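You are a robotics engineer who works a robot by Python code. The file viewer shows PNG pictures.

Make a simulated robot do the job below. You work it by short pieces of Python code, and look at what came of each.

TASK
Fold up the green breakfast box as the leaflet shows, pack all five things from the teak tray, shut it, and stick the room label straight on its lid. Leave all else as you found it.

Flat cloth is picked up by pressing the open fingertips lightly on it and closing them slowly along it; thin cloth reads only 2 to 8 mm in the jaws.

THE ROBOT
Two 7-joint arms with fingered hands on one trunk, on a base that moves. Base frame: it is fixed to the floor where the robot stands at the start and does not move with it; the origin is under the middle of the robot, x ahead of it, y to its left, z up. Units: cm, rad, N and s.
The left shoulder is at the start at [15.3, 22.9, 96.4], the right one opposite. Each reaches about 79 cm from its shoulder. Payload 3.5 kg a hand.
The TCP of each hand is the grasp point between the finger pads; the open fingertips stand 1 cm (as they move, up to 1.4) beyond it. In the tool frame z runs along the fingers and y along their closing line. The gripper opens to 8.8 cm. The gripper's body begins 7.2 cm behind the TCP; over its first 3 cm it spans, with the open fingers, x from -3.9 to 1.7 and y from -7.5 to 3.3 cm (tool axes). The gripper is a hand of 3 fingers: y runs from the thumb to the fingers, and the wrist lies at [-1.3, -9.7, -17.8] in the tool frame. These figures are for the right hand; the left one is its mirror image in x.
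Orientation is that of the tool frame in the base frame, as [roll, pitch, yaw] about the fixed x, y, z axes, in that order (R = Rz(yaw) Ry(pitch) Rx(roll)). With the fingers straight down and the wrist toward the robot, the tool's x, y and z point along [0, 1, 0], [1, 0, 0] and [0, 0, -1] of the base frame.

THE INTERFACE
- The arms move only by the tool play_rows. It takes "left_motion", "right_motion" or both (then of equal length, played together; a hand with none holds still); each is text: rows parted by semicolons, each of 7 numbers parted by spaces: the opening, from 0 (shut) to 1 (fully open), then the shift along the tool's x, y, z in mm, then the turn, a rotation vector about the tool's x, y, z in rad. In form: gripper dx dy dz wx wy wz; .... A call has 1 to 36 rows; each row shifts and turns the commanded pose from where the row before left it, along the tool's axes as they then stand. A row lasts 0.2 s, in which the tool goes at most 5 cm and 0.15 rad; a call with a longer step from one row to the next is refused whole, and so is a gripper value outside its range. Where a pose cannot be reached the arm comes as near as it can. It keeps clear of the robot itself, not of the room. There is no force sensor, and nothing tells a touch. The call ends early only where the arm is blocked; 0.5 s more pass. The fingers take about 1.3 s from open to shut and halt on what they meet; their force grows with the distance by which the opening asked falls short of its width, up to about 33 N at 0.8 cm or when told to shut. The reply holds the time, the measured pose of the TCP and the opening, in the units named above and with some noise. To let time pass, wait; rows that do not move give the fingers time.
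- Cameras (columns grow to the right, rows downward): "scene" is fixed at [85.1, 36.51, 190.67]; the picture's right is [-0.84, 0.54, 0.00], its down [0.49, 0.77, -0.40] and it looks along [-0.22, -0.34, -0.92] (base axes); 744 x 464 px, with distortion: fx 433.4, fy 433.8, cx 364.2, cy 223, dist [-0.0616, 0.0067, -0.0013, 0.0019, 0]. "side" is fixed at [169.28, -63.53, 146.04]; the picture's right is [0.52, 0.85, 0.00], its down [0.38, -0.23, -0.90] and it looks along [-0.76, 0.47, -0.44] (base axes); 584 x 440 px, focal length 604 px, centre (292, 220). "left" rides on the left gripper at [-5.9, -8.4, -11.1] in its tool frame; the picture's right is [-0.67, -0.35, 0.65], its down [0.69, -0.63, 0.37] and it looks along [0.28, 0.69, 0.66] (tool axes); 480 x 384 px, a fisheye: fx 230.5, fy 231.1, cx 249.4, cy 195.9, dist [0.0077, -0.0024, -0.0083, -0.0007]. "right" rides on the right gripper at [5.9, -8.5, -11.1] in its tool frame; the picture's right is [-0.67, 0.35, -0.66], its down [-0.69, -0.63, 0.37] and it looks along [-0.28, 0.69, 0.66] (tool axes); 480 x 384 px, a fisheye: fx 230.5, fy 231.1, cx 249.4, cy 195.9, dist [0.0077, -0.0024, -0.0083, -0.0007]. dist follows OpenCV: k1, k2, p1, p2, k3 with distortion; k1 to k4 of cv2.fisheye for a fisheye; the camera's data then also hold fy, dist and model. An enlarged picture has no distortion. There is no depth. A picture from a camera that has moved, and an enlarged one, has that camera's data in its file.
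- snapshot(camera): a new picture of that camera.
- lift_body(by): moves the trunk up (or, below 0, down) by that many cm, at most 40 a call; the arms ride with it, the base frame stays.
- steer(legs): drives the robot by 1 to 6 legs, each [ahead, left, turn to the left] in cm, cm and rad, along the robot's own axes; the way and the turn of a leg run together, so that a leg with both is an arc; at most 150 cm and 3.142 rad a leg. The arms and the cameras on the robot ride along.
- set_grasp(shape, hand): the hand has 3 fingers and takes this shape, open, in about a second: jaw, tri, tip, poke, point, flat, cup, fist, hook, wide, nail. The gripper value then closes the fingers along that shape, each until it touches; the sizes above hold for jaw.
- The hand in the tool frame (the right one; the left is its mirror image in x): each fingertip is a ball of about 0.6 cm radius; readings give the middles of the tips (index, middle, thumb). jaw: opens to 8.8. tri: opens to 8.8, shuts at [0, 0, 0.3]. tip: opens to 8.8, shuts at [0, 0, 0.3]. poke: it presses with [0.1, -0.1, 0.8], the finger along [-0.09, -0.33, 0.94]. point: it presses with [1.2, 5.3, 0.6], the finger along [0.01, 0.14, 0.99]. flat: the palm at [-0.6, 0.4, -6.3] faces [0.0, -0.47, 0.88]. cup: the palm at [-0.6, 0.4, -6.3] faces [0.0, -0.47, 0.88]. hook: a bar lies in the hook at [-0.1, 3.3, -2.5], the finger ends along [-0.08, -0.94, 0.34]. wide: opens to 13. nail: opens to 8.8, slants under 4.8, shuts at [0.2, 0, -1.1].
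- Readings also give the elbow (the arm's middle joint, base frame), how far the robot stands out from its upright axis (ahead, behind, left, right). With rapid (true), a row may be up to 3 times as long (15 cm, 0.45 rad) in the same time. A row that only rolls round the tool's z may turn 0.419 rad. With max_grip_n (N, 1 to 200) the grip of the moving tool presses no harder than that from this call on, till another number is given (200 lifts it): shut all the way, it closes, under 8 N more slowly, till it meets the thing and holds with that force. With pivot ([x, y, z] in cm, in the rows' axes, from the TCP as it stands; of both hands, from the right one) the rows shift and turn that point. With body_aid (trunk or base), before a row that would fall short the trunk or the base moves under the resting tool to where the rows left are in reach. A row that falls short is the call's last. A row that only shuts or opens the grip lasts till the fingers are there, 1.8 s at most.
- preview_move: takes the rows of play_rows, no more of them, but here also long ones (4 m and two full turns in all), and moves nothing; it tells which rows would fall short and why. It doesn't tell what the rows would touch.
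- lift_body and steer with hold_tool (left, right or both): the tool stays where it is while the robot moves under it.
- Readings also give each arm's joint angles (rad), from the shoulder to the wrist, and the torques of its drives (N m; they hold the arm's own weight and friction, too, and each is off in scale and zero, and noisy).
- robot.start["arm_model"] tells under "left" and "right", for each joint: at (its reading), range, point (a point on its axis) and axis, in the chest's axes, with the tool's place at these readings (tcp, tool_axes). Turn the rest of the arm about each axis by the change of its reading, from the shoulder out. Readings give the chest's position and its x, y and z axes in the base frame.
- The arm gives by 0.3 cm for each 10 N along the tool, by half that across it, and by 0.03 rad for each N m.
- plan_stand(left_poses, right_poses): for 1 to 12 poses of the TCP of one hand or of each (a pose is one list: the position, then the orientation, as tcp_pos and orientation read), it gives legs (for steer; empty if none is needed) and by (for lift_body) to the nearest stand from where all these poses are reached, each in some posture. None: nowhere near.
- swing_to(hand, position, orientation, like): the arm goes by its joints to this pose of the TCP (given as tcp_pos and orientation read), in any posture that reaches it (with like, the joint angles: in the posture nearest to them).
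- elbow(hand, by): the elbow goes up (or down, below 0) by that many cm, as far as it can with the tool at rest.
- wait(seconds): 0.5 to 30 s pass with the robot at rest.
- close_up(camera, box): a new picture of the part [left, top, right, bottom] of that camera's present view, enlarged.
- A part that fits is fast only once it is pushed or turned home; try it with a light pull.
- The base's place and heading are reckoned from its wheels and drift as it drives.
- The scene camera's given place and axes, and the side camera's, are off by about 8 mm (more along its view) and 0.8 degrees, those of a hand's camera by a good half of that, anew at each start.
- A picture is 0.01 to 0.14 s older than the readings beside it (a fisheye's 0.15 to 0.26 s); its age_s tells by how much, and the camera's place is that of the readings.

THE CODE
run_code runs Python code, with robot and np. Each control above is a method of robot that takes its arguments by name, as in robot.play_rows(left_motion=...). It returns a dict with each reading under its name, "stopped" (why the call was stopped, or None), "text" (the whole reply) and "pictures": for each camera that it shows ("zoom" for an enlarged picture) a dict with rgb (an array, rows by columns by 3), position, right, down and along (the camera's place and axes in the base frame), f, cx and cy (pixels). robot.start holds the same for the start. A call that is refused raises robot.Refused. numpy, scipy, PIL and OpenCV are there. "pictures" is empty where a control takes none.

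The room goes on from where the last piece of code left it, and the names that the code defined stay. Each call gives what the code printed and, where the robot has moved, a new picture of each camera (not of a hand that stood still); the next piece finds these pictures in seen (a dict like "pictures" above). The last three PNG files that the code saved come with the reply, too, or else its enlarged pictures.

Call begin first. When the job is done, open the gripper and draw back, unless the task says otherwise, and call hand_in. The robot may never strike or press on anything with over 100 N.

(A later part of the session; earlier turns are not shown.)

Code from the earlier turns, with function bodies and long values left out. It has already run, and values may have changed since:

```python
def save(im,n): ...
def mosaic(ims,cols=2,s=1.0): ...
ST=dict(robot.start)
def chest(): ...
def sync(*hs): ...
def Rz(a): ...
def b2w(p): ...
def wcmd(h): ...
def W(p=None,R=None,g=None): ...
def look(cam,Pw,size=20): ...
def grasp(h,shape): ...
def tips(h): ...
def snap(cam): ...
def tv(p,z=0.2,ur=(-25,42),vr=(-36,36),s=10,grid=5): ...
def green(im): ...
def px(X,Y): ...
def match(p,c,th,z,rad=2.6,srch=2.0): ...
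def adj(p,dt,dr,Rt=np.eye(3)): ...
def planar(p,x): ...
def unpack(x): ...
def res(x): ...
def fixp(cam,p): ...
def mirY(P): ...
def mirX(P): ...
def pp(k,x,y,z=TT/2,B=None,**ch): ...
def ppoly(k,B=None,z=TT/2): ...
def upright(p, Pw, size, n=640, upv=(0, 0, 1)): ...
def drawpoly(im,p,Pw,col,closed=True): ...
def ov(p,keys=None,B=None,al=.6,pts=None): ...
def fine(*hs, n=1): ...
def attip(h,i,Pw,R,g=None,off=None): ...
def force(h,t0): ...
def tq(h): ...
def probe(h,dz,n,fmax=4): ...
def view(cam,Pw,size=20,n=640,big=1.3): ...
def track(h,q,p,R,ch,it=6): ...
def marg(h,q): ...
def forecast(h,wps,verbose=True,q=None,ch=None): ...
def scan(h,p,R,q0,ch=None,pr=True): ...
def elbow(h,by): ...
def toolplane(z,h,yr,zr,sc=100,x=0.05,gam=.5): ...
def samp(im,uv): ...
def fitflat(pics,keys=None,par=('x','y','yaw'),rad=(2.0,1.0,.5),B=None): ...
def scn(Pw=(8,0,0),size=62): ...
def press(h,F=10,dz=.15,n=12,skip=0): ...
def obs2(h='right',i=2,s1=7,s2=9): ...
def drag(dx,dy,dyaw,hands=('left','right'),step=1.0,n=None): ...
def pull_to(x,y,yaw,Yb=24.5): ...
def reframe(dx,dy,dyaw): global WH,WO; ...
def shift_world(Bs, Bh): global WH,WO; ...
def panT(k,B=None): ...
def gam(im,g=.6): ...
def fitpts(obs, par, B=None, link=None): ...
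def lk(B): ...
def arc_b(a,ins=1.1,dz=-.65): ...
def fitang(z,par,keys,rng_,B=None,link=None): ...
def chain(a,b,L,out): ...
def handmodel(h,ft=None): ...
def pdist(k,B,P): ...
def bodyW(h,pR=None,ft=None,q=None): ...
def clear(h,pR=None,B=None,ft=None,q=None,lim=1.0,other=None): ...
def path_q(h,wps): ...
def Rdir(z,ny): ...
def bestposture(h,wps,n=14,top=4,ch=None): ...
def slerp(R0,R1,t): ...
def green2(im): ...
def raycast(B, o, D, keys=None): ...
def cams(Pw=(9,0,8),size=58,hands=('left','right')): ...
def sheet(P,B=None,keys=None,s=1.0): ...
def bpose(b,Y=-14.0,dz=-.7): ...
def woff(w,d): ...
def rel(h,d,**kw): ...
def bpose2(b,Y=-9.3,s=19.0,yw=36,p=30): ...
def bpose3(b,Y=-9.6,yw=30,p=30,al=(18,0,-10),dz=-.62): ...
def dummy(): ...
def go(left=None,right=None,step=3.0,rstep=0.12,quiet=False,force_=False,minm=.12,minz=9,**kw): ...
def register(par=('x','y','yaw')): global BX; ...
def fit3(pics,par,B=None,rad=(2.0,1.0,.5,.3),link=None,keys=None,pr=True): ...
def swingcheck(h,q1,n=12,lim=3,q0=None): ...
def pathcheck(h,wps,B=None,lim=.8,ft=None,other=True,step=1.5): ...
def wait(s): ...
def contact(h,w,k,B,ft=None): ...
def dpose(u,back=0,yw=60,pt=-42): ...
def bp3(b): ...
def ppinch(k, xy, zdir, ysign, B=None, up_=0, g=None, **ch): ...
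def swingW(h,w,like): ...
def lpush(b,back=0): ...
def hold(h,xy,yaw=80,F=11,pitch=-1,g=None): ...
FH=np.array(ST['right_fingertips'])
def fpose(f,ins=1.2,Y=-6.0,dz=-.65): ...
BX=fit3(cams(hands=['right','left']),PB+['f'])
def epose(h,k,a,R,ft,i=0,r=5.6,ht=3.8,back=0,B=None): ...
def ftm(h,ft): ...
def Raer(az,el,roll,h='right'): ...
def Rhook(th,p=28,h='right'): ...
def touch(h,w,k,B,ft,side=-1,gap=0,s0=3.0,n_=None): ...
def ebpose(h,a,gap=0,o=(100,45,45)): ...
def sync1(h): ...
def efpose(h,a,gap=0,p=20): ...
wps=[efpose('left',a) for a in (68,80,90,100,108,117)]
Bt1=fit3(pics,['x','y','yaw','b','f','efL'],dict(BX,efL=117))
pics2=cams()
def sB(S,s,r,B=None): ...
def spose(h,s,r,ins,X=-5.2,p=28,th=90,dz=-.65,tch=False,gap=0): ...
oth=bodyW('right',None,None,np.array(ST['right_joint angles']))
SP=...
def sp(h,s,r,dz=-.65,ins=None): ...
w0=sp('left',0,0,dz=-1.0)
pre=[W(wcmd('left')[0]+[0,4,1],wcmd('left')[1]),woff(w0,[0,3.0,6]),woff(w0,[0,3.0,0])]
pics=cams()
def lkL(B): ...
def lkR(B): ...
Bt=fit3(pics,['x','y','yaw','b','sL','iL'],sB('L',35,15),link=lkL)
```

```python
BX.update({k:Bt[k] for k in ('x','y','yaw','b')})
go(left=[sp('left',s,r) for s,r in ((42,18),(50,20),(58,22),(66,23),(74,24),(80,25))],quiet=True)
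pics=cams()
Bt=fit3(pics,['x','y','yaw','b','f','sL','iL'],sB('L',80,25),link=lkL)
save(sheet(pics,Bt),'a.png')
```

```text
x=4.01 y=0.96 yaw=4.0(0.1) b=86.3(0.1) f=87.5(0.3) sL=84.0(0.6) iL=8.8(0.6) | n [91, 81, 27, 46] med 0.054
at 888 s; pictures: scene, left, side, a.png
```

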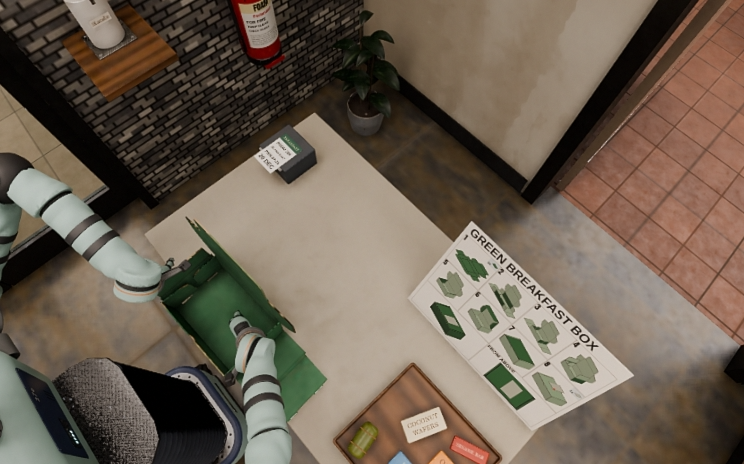

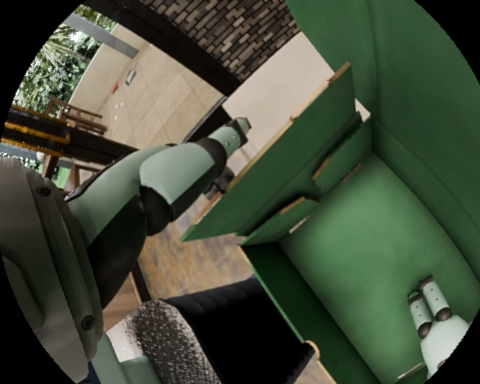

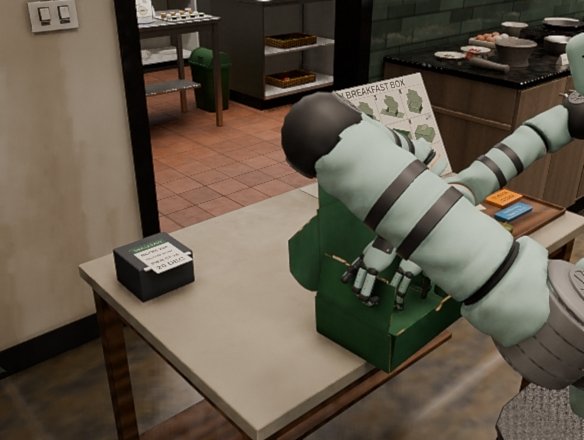

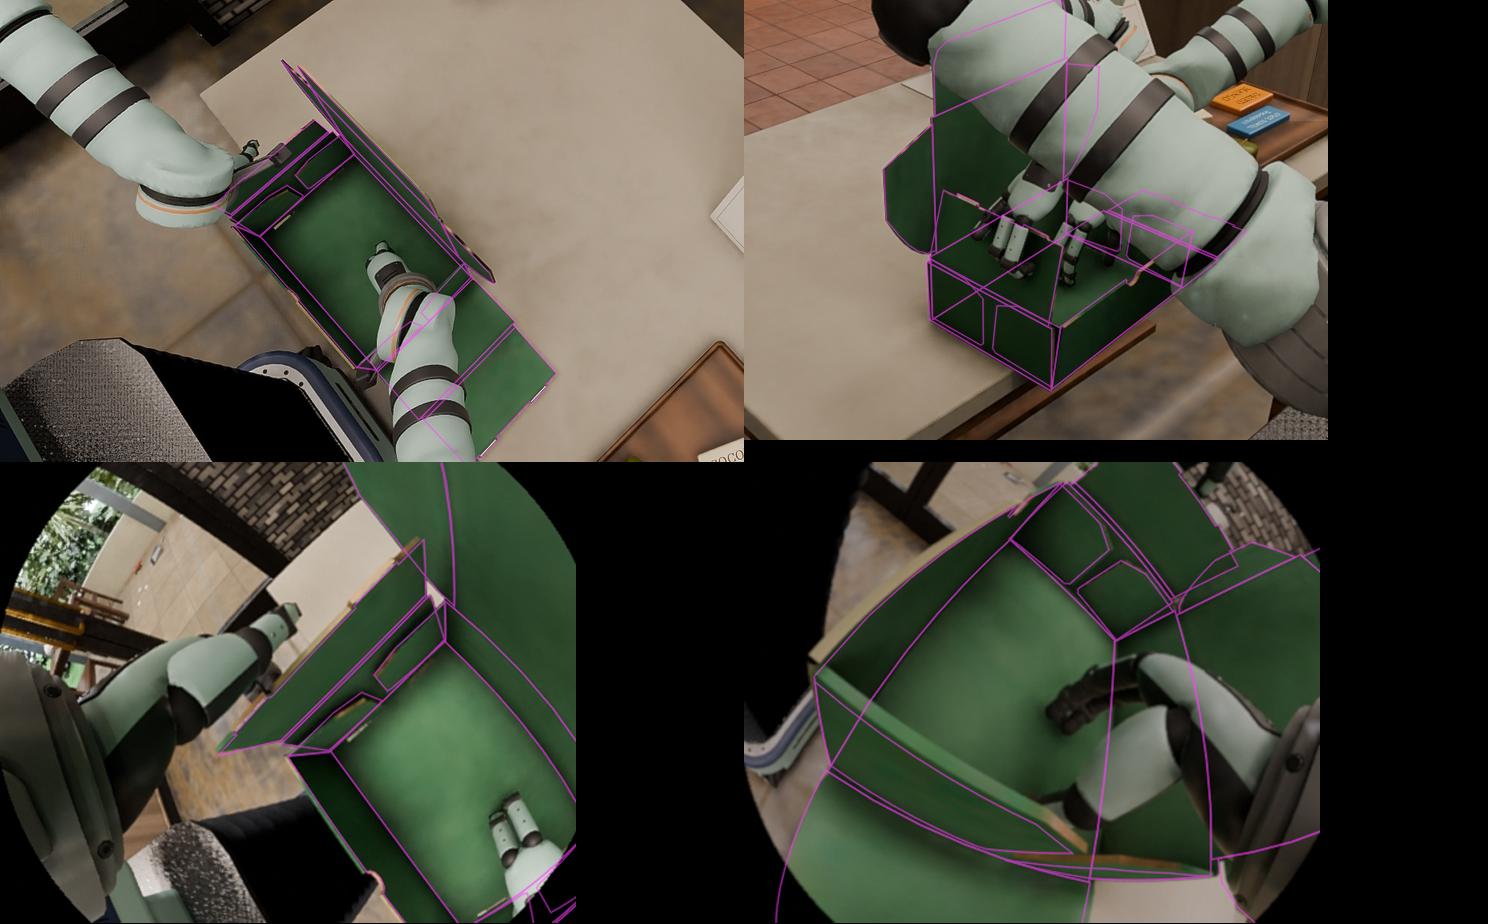

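```python
BX.update({k:Bt[k] for k in ('x','y','yaw','b','f')})
def sp2(h,s,r,gap=0,ins=2.4):
    return spose(h,s,r,ins,X=-3,p=18,th=90,tch=True,gap=gap)
go(left=[sp2('left',s,r) for s,r in ((88,20),(91,30),(91,42),(91,55))],quiet=True)
pics=cams()
Bt=fit3(pics,['x','y','yaw','b','f','sL','iL'],sB('L',91,55),link=lkL)
save(sheet(pics,Bt),'a.png')
```

```text
x=4.00 y=0.90 yaw=4.1(0.1) b=86.3(0.1) f=87.3(0.3) sL=90.3(0.3) iL=26.2(0.3) | n [87, 93, 38, 49] med 0.051
at 890 s; pictures: scene, left, side, a.png
```

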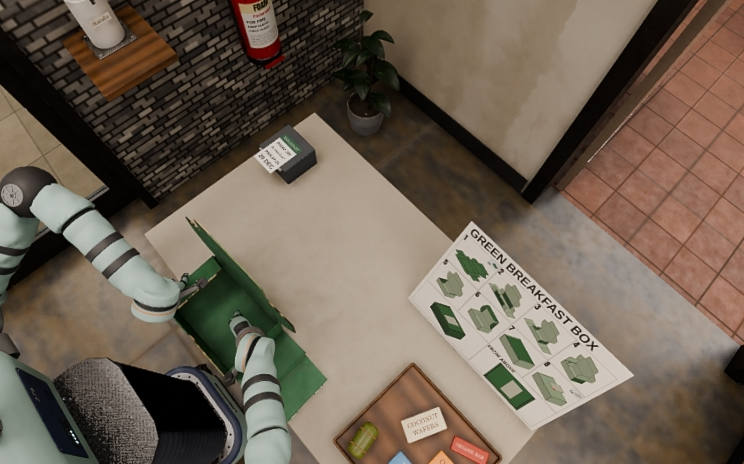

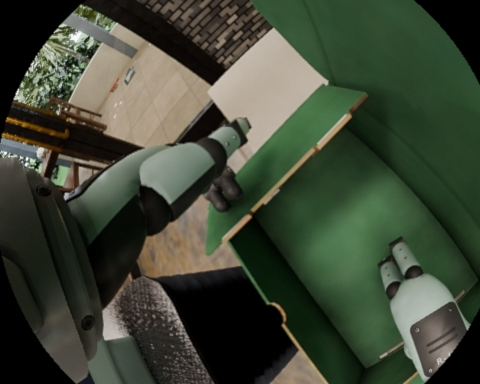

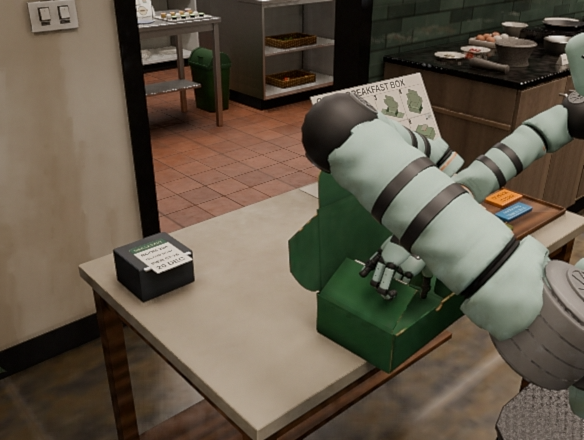

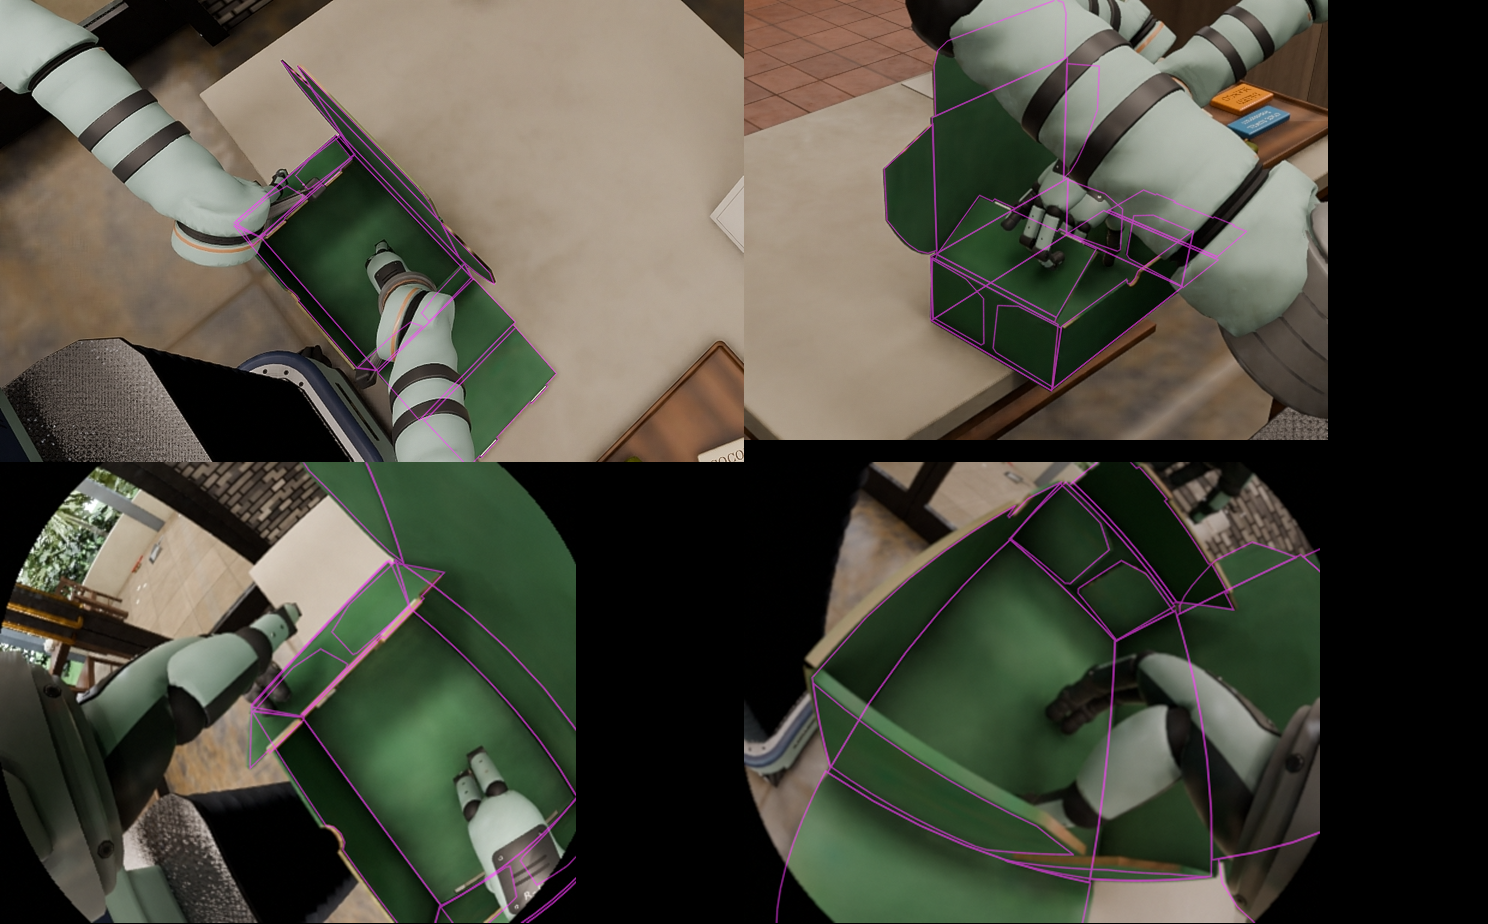

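```python
BX.update({k:Bt[k] for k in ('x','y','yaw','b','f')})
oth=bodyW('right',None,None,np.array(ST['right_joint angles']))
for r in (70,90,110,125,140,155,170):
    w=sp2('left',90.3,r,ins=np.interp(r,[70,140],[2.4,1.2])); B=sB('L',90.3,r)
    print(r,b2w(w[0]),contact('left',w,'iL',B),clear('left',w,B,None,None,.9,oth))
go(left=[sp2('left',90.3,r,ins=np.interp(r,[70,140],[2.4,1.2])) for r in (65,78,90,100,110,120)],quiet=True)
pics=cams()
Bt=fit3(pics,['x','y','yaw','b','f'],sB('L',90.3,120),link=lkL)
save(sheet(pics,Bt),'a.png')
```

```text
70 [-0.01  4.88 11.09] ('midtip', 0.19, array([-4.65, 25.86])) {'idxtip-iL': 0.7, 'midtip-iL': 0.2}
90 [0.07 3.73 9.4 ] ('midtip', 0.25, array([-4.65, 26.34])) {'idxtip-iL': 0.9, 'midtip-iL': 0.3}
110 [0.11 3.21 7.26] ('midtip', 0.33, array([-4.65, 26.83])) {'idx-iL': 0.7, 'mid-iL': 0.5, 'midtip-iL': 0.3}
125 [0.1  3.31 5.55] ('idx', 0.05, array([-2.86, 23.89])) {'idx-iL': 0.0, 'mid-iL': 0.1, 'midtip-iL': 0.4}
140 [0.1  3.39 4.28] ('idx', -0.02, array([-2.86, 24.4 ])) {'idx-iL': -0.0, 'mid-iL': 0.1}
155 [0.02 4.49 2.81] ('idx', -0.72, array([-2.86, 24.86])) {'idx-iL': -0.7, 'mid-iL': -0.6, 'thbtip-iL': 0.7}
170 [-0.09  5.94  1.68] ('mid', -0.61, array([-4.66, 25.45])) {'midtip-base': 0.8, 'idx-efL': -0.1, 'mid-efL': -0.0, 'idx-sL': 0.1, 'mid-sL': 0.2, 'palm-pL': 0.9, 'idx-iL': -0.6, 'mid-iL': -0.6, 'thbtip-iL': 0.1, 'palm-iL': 0.8}
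x=4.01 y=0.95 yaw=4.0(0.1) b=86.8(0.1) f=87.8(0.3) | n [77, 87, 27, 48] med 0.053
at 891 s; pictures: scene, left, side, a.png
```

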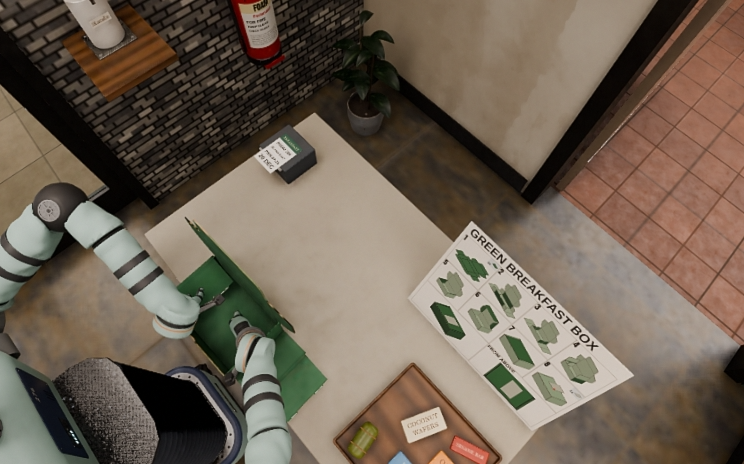

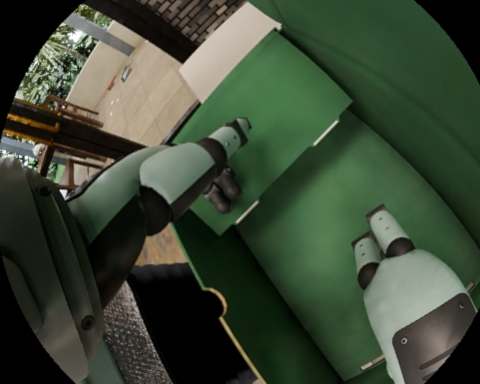

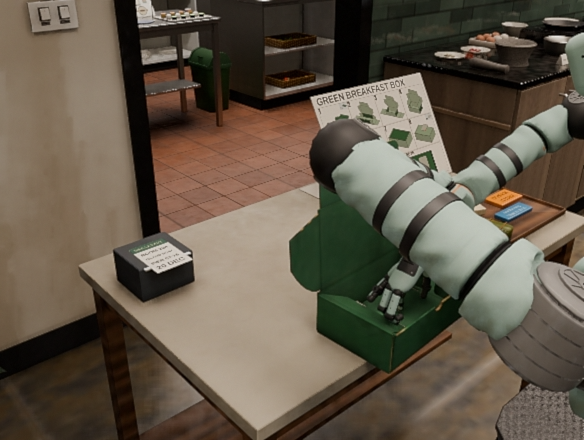

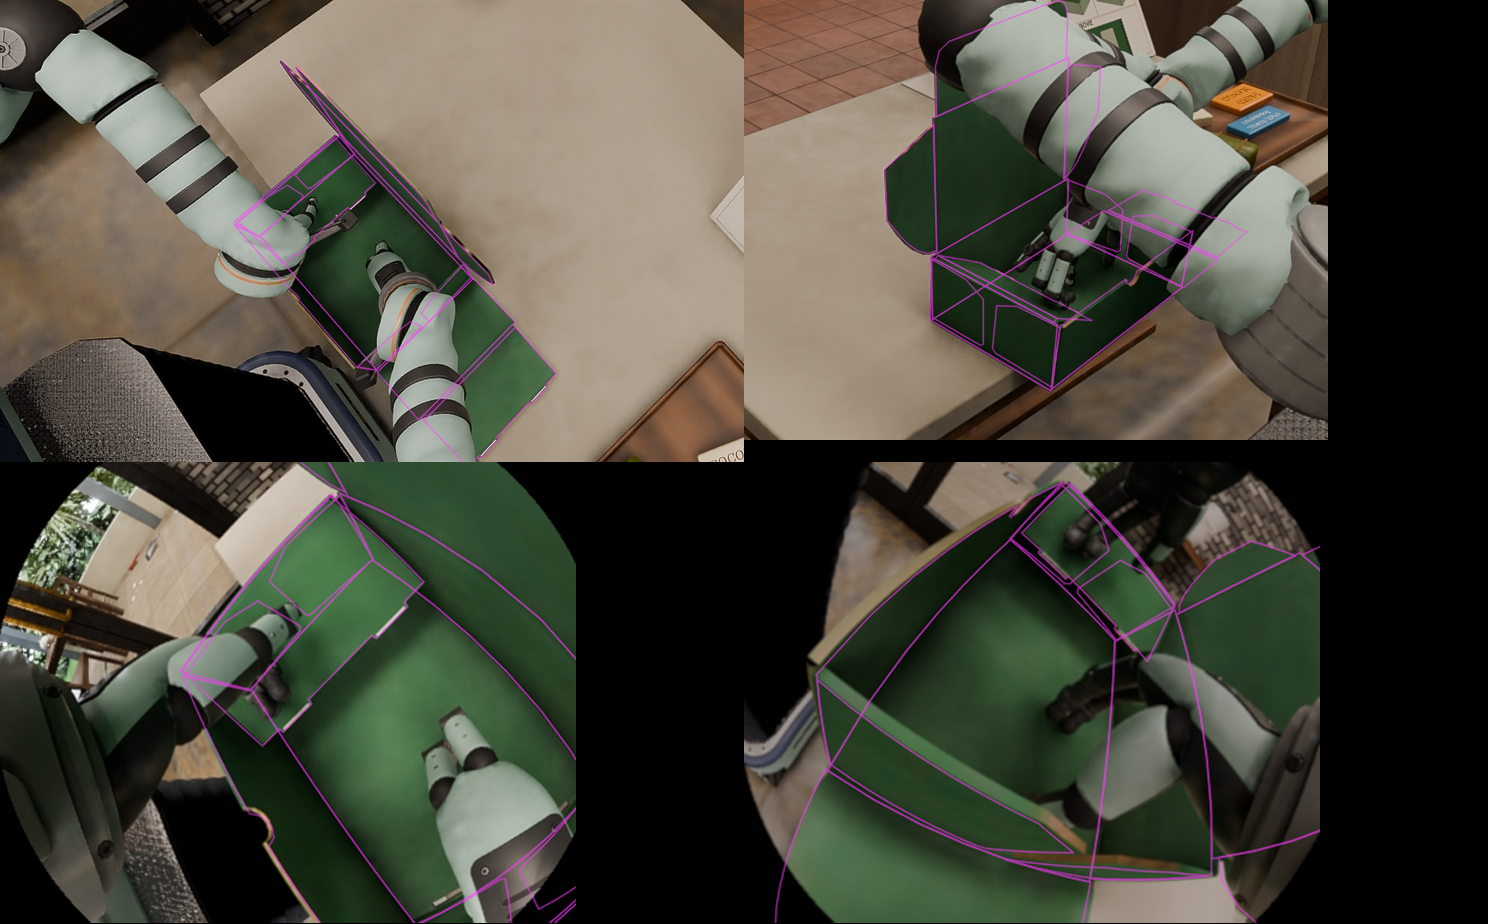

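```python
go(left=[sp2('left',90.3,r,ins=np.interp(r,[70,140],[2.4,1.2])) for r in (128,136,143)],quiet=True)
pics=cams()
wait(30)
go(left=[sp2('left',90.3,r,ins=np.interp(r,[70,140],[2.4,1.2])) for r in (130,115,100,85,70)],quiet=True)
p,R=wcmd('left')[:2]
go(left=[W(p+[0,1,5],R)],quiet=True)
pics2=cams()
Bt=fit3(pics2,['x','y','yaw','b','f','sL','iL'],sB('L',75,105),link=lkL)
save(mosaic([ov(pics[1],None,sB('L',90.3,143)),ov(pics2[1],None,Bt),ov(pics[2],None,sB('L',90.3,143)),ov(pics2[2],None,Bt),ov(pics[3],None,sB('L',90.3,143)),ov(pics2[3],None,Bt)],2,1.),'a.png')
```

```text
x=4.01 y=0.97 yaw=4.2(0.1) b=87.0(0.1) f=87.4(0.3) sL=66.1(0.5) iL=57.5(2.5) | n [84, 74, 46, 49] med 0.055
at 925 s; pictures: scene, left, side, a.png
```

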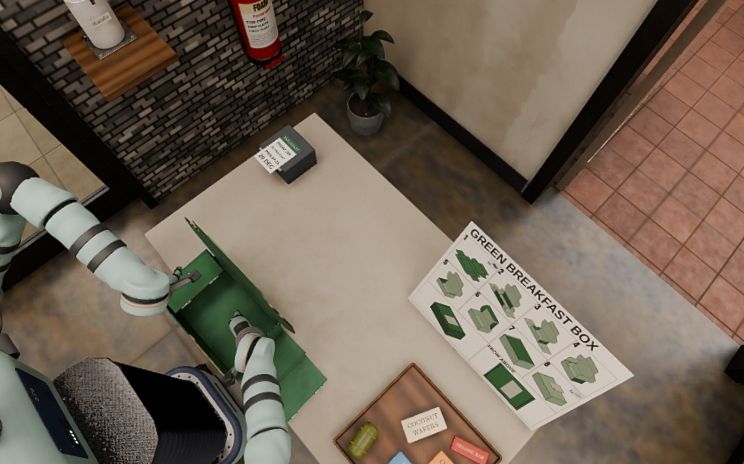

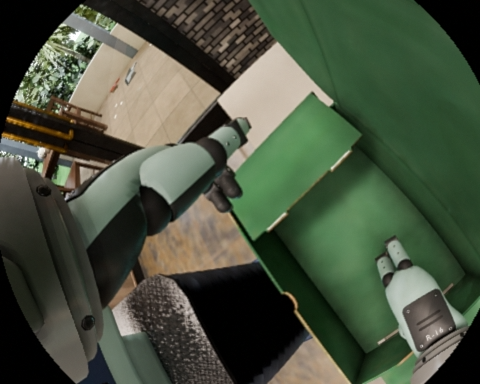

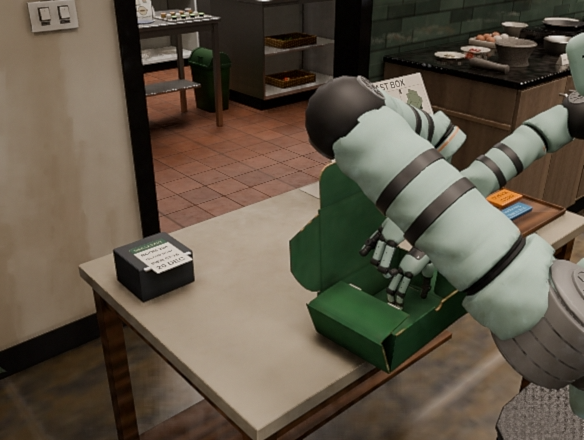

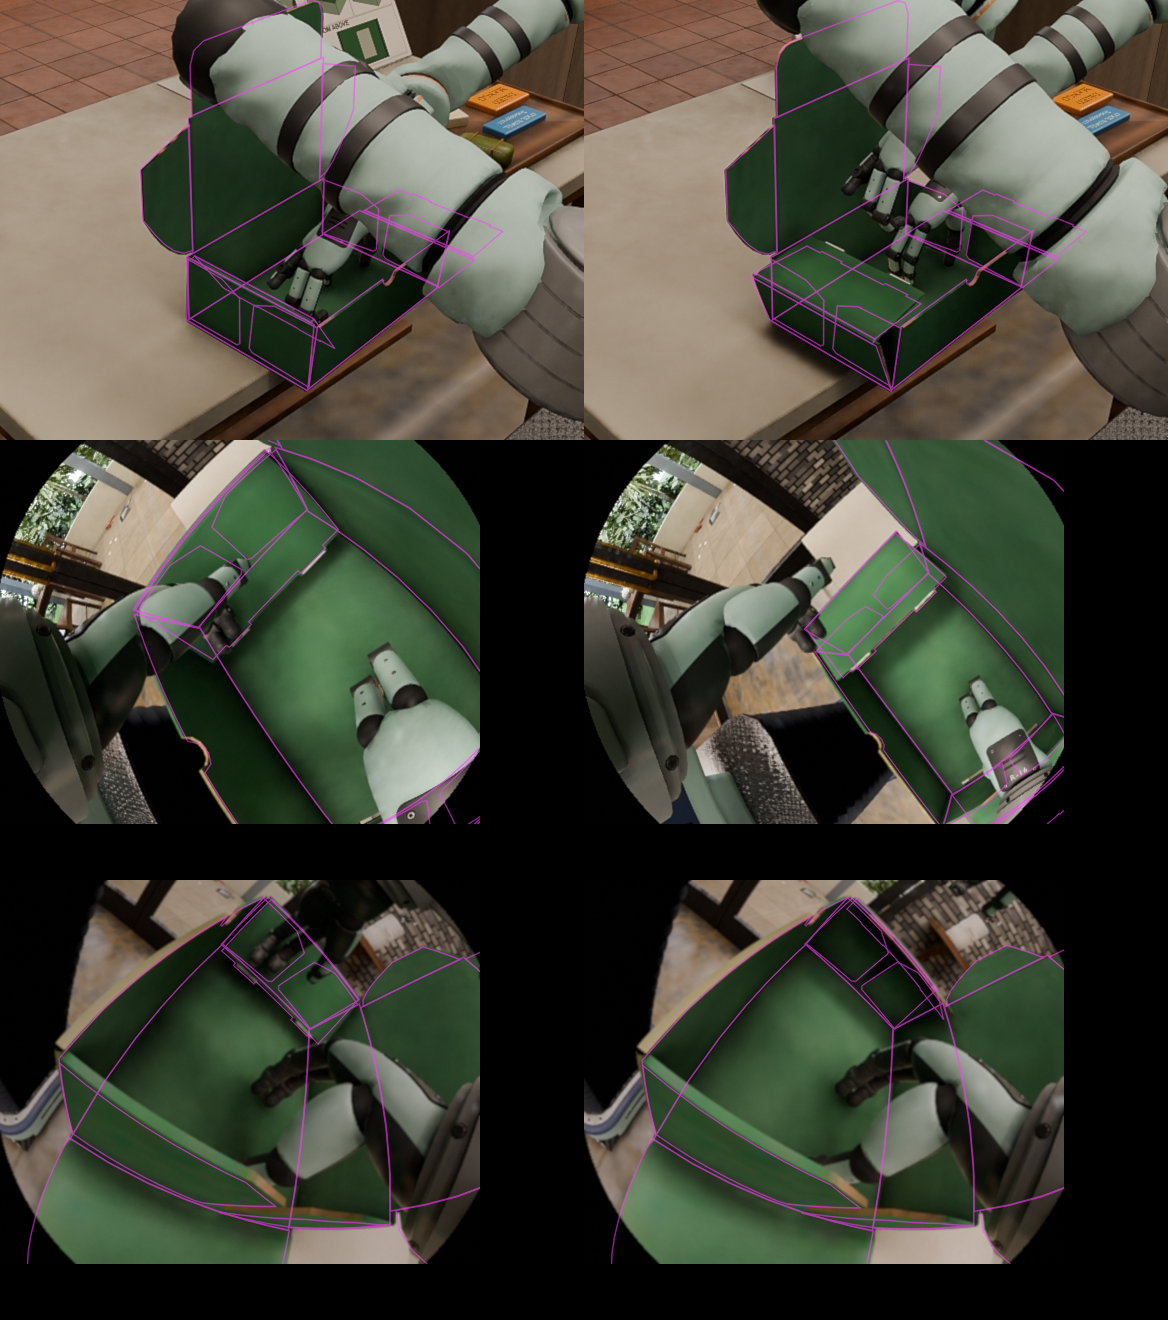

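```python
BX.update({k:Bt[k] for k in ('x','y','yaw','b','f','sL','pL','iL')})
p,R=wcmd('left')[:2]
go(left=[W(np.array([0,19,19.]),R)],quiet=True)
grasp('left','jaw'); sync('left')
def hg(g): return .66+4.25*g
def jft(h,g): a=hg(g); return ftm(h,[[.5,a,.28],[-.95,a,.28],[0,-a-.08,.15]])
def jpose(h,T,F,X=0):
    sy=1 if h=='left' else -1; Rb=Rz(BX['yaw']); o=pp('base',0,0)*[1,1,0]
    T3=o+Rb@[X,sy*T[0],T[1]]; F3=o+Rb@[X,sy*F[0],F[1]]; d=np.linalg.norm(F3-T3); y=(F3-T3)/d
    x=Rb@[sy,0,0.]; z=np.cross(x,y); g=float(np.clip((d/2-.66)/4.25,0,1))
    return W((T3+F3)/2-.22*z,np.c_[x,y,z],g)
def Fp(r,rad=5.3,s=90.3,dz=-.62):
    B=dict(sB('L',s,r),x=0,y=0,yaw=0); return tuple(pp('iL',0,20.75+rad,dz,B=B)[1:])
JP=[((17.5,9.8),(9.8,15),66,115),((16.2,5.8),(8.4,11.0),66,115),((14.6,5.8),(6.8,10.8),78,115),((13.05,5.8),(5.9,9.8),90,115),((13.05,5.6),Fp(108),90,115)]
JP+=[((13.03,Fp(r)[1]-np.interp(r,[115,150],[.8,0])),Fp(r),90.3,r) for r in (120,135,150,160,170,180)]
oth=bodyW('right',None,None,np.array(ST['right_joint angles']))
wps=[jpose('left',T,F) for T,F,s,r in JP]
for (T,F,s,r),w in zip(JP,wps): print(np.round(T,1),np.round(F,1),round(w[2],2),clear('left',w,sB('L',s,r),jft('left',w[2]),None,.7,oth))
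rs_=bestposture('left',wps)
for t in rs_[:3]: swingcheck('left',t[1],lim=3)
dummy()
```

```text
left jaw [[-0.42, 4.9, 0.23], [1.06, 4.97, 0.32], [-0.68, -4.58, 0.28]] 8.34
[17.5  9.8] [ 9.8 15. ] 0.94 {}
[16.2  5.8] [ 8.4 11. ] 0.95 {'thb-sL': 0.4, 'thbtip-sL': 0.6, 'thb-pL': 0.4}
[14.6  5.8] [ 6.8 10.8] 0.93 {'thb-sL': 0.4, 'thbtip-sL': 0.5, 'thb-pL': 0.5}
[13.   5.8] [5.9 9.8] 0.81 {'thbtip-ebL': 0.3, 'thbtip-efL': 0.5, 'thb-sL': 0.6, 'thbtip-sL': 0.2}
[13.   5.6] [6.6 7.4] 0.63 {'thbtip-ebL': 0.3, 'thbtip-efL': 0.5, 'thb-sL': 0.5, 'thbtip-sL': 0.1, 'idxtip-iL': 0.6, 'midtip-iL': 0.6}
[13.   5.5] [6.9 6.2] 0.57 {'thb-ebL': 0.6, 'thbtip-ebL': 0.3, 'thbtip-efL': 0.5, 'thb-sL': 0.4, 'thbtip-sL': 0.1, 'idxtip-iL': -0.0, 'midtip-iL': -0.0}
[13.   4.6] [7.5 5. ] 0.49 {'thb-ebL': 0.5, 'thbtip-ebL': 0.3, 'thb-efL': 0.6, 'thbtip-efL': 0.4, 'thb-sL': 0.4, 'thbtip-sL': 0.1, 'idxtip-iL': -0.0, 'midtip-iL': -0.0}
[13.   3.9] [8.5 3.9] 0.38 {'thb-ebL': 0.5, 'thbtip-ebL': 0.2, 'thb-efL': 0.6, 'thbtip-efL': 0.4, 'thb-sL': 0.4, 'thbtip-sL': 0.1, 'thb-pL': 0.5, 'idxtip-iL': -0.0, 'midtip-iL': -0.0}
[13.   3.4] [9.3 3.4] 0.29 {'thb-ebL': 0.5, 'thbtip-ebL': 0.2, 'thb-efL': 0.6, 'thbtip-efL': 0.4, 'thb-sL': 0.4, 'thbtip-sL': 0.1, 'idxtip-iL': -0.0, 'midtip-iL': -0.0}
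[13.  3.] [10.1  3. ] 0.18 {'thb-ebL': 0.5, 'thbtip-ebL': 0.2, 'thb-efL': 0.7, 'thbtip-efL': 0.4, 'thb-sL': 0.5, 'thbtip-sL': 0.1, 'idxtip-iL': 0.0, 'midtip-iL': 0.0}
[13.   2.7] [11.   2.7] 0.08 {'midtip-ebL': 0.7, 'thb-ebL': 0.6, 'thbtip-ebL': 0.2, 'idxtip-efL': 0.4, 'thbtip-efL': 0.4, 'idxtip-sL': 0.5, 'midtip-sL': 0.5, 'thb-sL': 0.5, 'thbtip-sL': 0.1, 'idxtip-iL': 0.0, 'midtip-iL': 0.0, 'thbtip-iL': 0.6}
  start [ 1.28  1.46 -1.27  1.96 -0.4   0.76  1.33] end [ 1.92  1.16 -2.03  1.96 -0.95  0.49  2.08] margin 0.53 elbowZ 28 sv 6.9
  start [ 1.07  1.42 -1.    1.96 -0.61  0.8   1.49] end [ 1.67  1.21 -1.7   1.96 -1.3   0.67  2.26] margin 0.53 elbowZ 25 sv 7.0
  start [ 0.89  1.33 -0.74  1.95 -0.84  0.88  1.65] end [ 1.41  1.2  -1.36  1.96 -1.54  0.88  2.3 ] margin 0.54 elbowZ 21 sv 8.0
  start [ 0.69  1.13 -0.4   1.94 -1.23  1.1   1.83] end [ 1.1   1.1  -0.94  1.95 -1.81  1.18  2.26] margin 0.55 elbowZ 15 sv 9.6
swing tcp range [-1.79 12.28 12.58] [ 3.   19.12 19.11] {'thbtip-sL': 2.3, 'thbtip-pL': 2.0, 'thbtip-iL': 2.0}
swing tcp range [-1.09 11.83 12.52] [ 3.   19.12 19.11] {'idxtip-pL': 2.8, 'idxtip-iL': 2.7, 'idxtip-f': 2.6, 'idxtip-efL': 2.8, 'thbtip-pL': 1.8, 'thbtip-iL': 1.8, 'thbtip-sL': 2.1}
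swing tcp range [-0.5  11.11 12.26] [ 3.   19.12 19.11] {'idxtip-f': 2.2, 'midtip-f': 2.8, 'idxtip-efL': 2.4, 'idxtip-pL': 2.8, 'idxtip-iL': 2.3, 'midtip-iL': 3.0, 'thbtip-pL': 1.6, 'thbtip-iL': 1.6, 'thbtip-sL': 1.9, 'thb-pL': 2.9, 'thb-iL': 2.9}
at 927 s; pictures: scene, left, side, a.png
```

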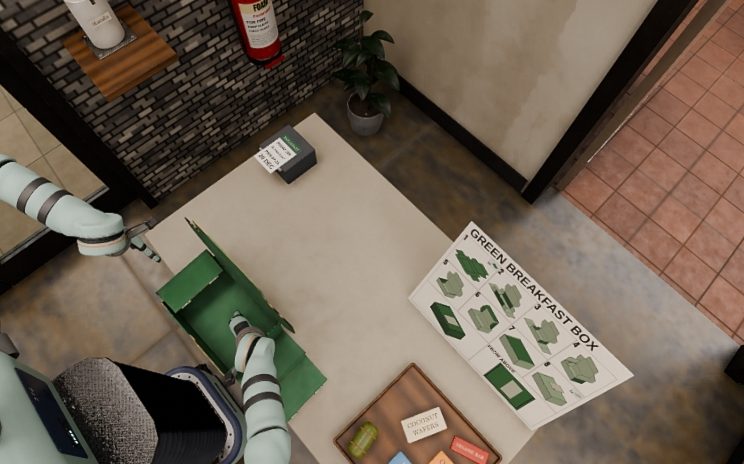

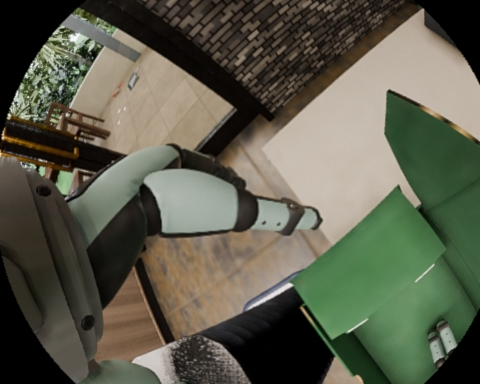

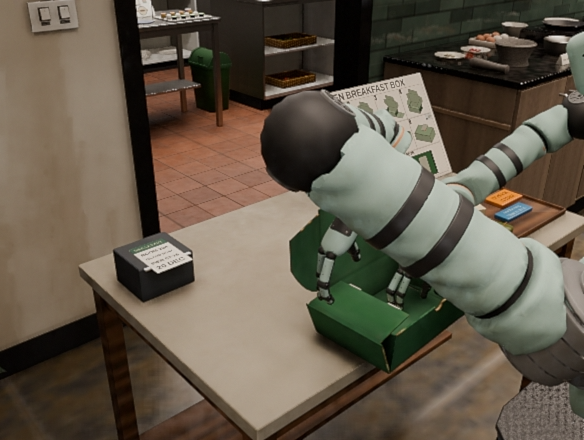

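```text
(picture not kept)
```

```python
wpre=woff(wps[0],[0,5,6])
q1=track('left',np.array([1.4,1.5,-1.4,1.96,-.35,.76,1.3]),wpre[0],wpre[1],chest())[0]; print(q1); swingcheck('left',q1,lim=3)
swingW('left',wpre,list(q1))
forecast('left',wps)
go(left=wps[:1],quiet=True); fine('left')
go(left=wps[1:4],quiet=True,step=1.5)
pics0=cams()
go(left=wps[4:8],quiet=True,step=1.5)
pics=cams(); print(tips('left'),ST['left_gripper_width'])
Bt=fit3(pics,['x','y','yaw','b','f','sL'],sB('L',90.3,150))
save(mosaic([ov(pics0[1],None,sB('L',90,115)),ov(pics[1],None,Bt),ov(pics0[2],None,sB('L',90,115)),ov(pics[2],None,Bt),ov(pics0[3],None,sB('L',90,115)),ov(pics[3],None,Bt)],2,1.),'a.png')
```

```text
[ 1.45  1.63 -1.36  1.93 -0.36  0.98  1.28]
swing tcp range [-1.59 15.73 16.03] [ 3.   19.71 19.11] {}
left swing None [ 2.91 19.76 18.72] [ 1.52  1.67 -1.4   1.96 -0.34  0.99  1.28] elbow [-21.76  51.95  34.63]
left {'margin': 0.39, 'joint': 3.0, 'row': 13.0, 'n': 17.0, 'elbowZ': 29.1, 'err': 0.17, 'sv': 7.8} end q [ 2.06  1.13 -2.18  1.98 -0.74  0.43  1.95] elbow [-9.38 40.84 38.78]
[[ 2.87  9.9   3.97]
 [ 4.3  10.01  4.01]
 [ 3.02 14.01  4.15]] 3.4
x=3.94 y=1.14 yaw=4.0(0.1) b=86.8(0.1) f=88.2(0.3) sL=91.2(0.3) | n [84, 91, 89, 47] med 0.078
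at 935 s; pictures: scene, right, left, side, a.png
```

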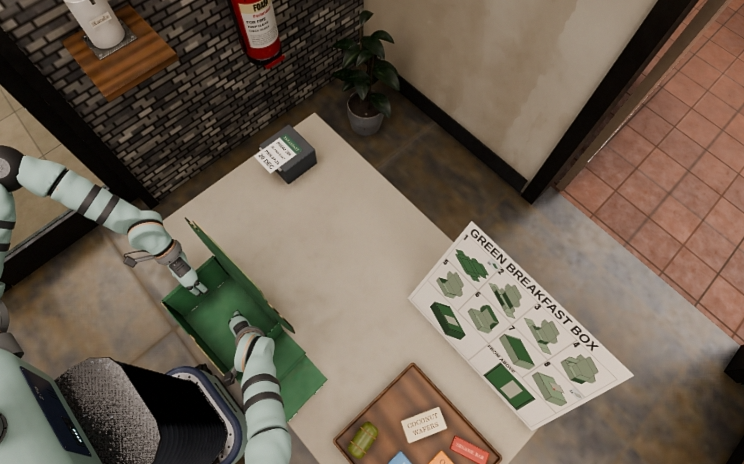

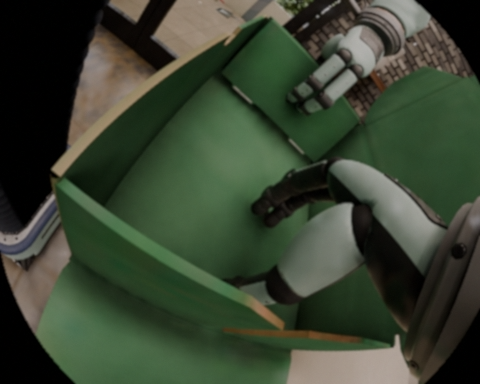

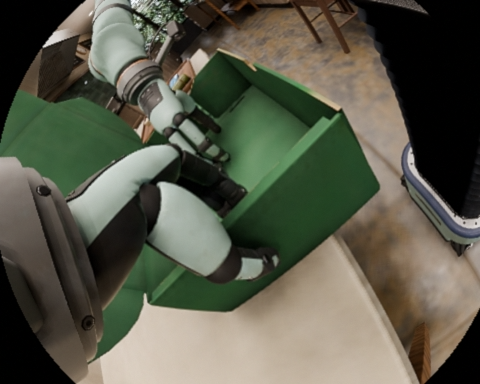

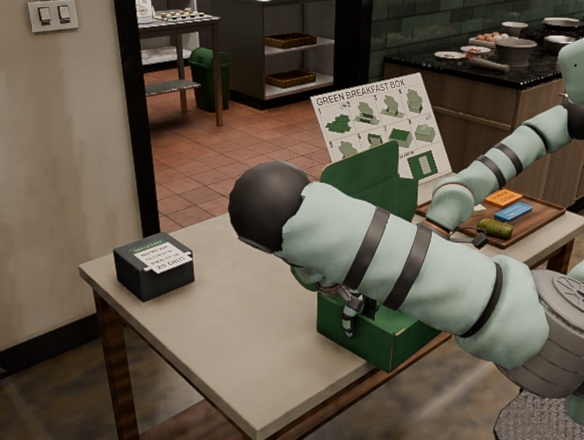

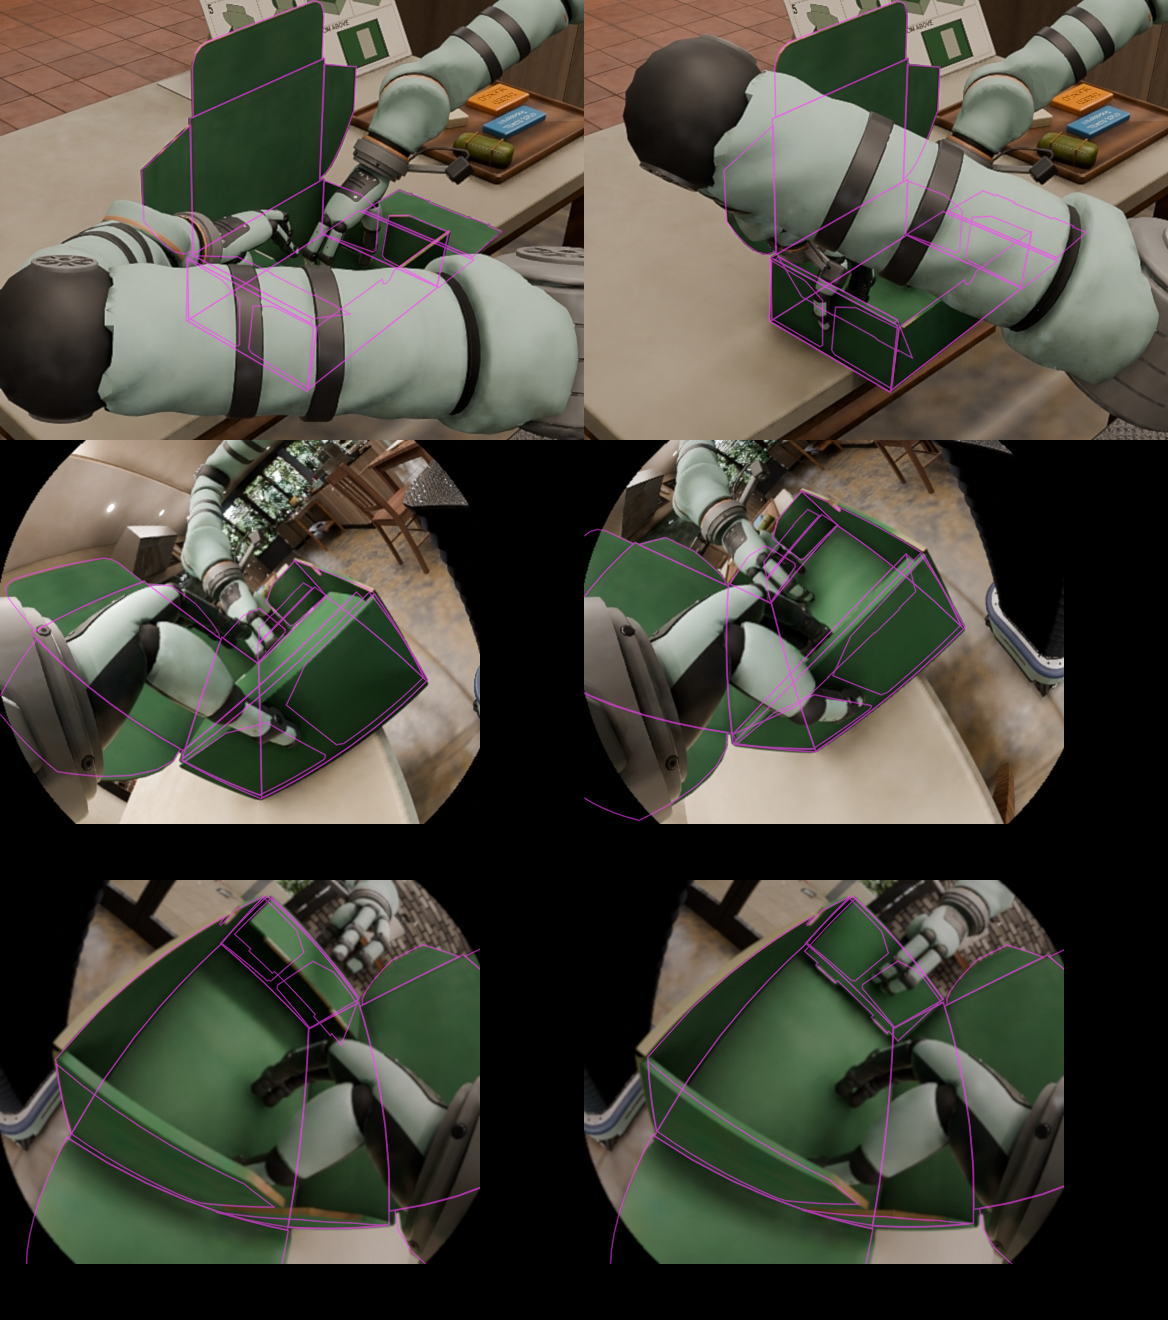

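```python
BX.update({k:Bt[k] for k in ('b','f')}); BX['y']=1.05
wps=[jpose('left',T,F) for T,F,s,r in JP]
go(left=wps[8:],quiet=True,step=1.5,max_grip_n=20)
print(tips('left'),ST['left_gripper_width'])
z1=look('right',pp('base',0,11.7,1),22)
go(left=[(None,None,0.0)],quiet=True); wait(1)
print(tips('left'),ST['left_gripper_width'])
z2=look('right',pp('base',0,11.7,1),22)
z3=look('scene',pp('base',0,11.7,3),24)
save(mosaic([gam(z1['rgb']),gam(z2['rgb']),gam(z3['rgb'])],2,1.3),'a.png')
```

```text
[[ 2.87 10.83  3.59]
 [ 4.26 10.82  3.56]
 [ 3.   13.83  3.74]] 2.32
[[ 2.97 10.94  3.34]
 [ 4.21 10.85  3.27]
 [ 3.1  13.94  3.49]] 2.32
at 938 s; pictures: scene, right, left, side, a.png
```

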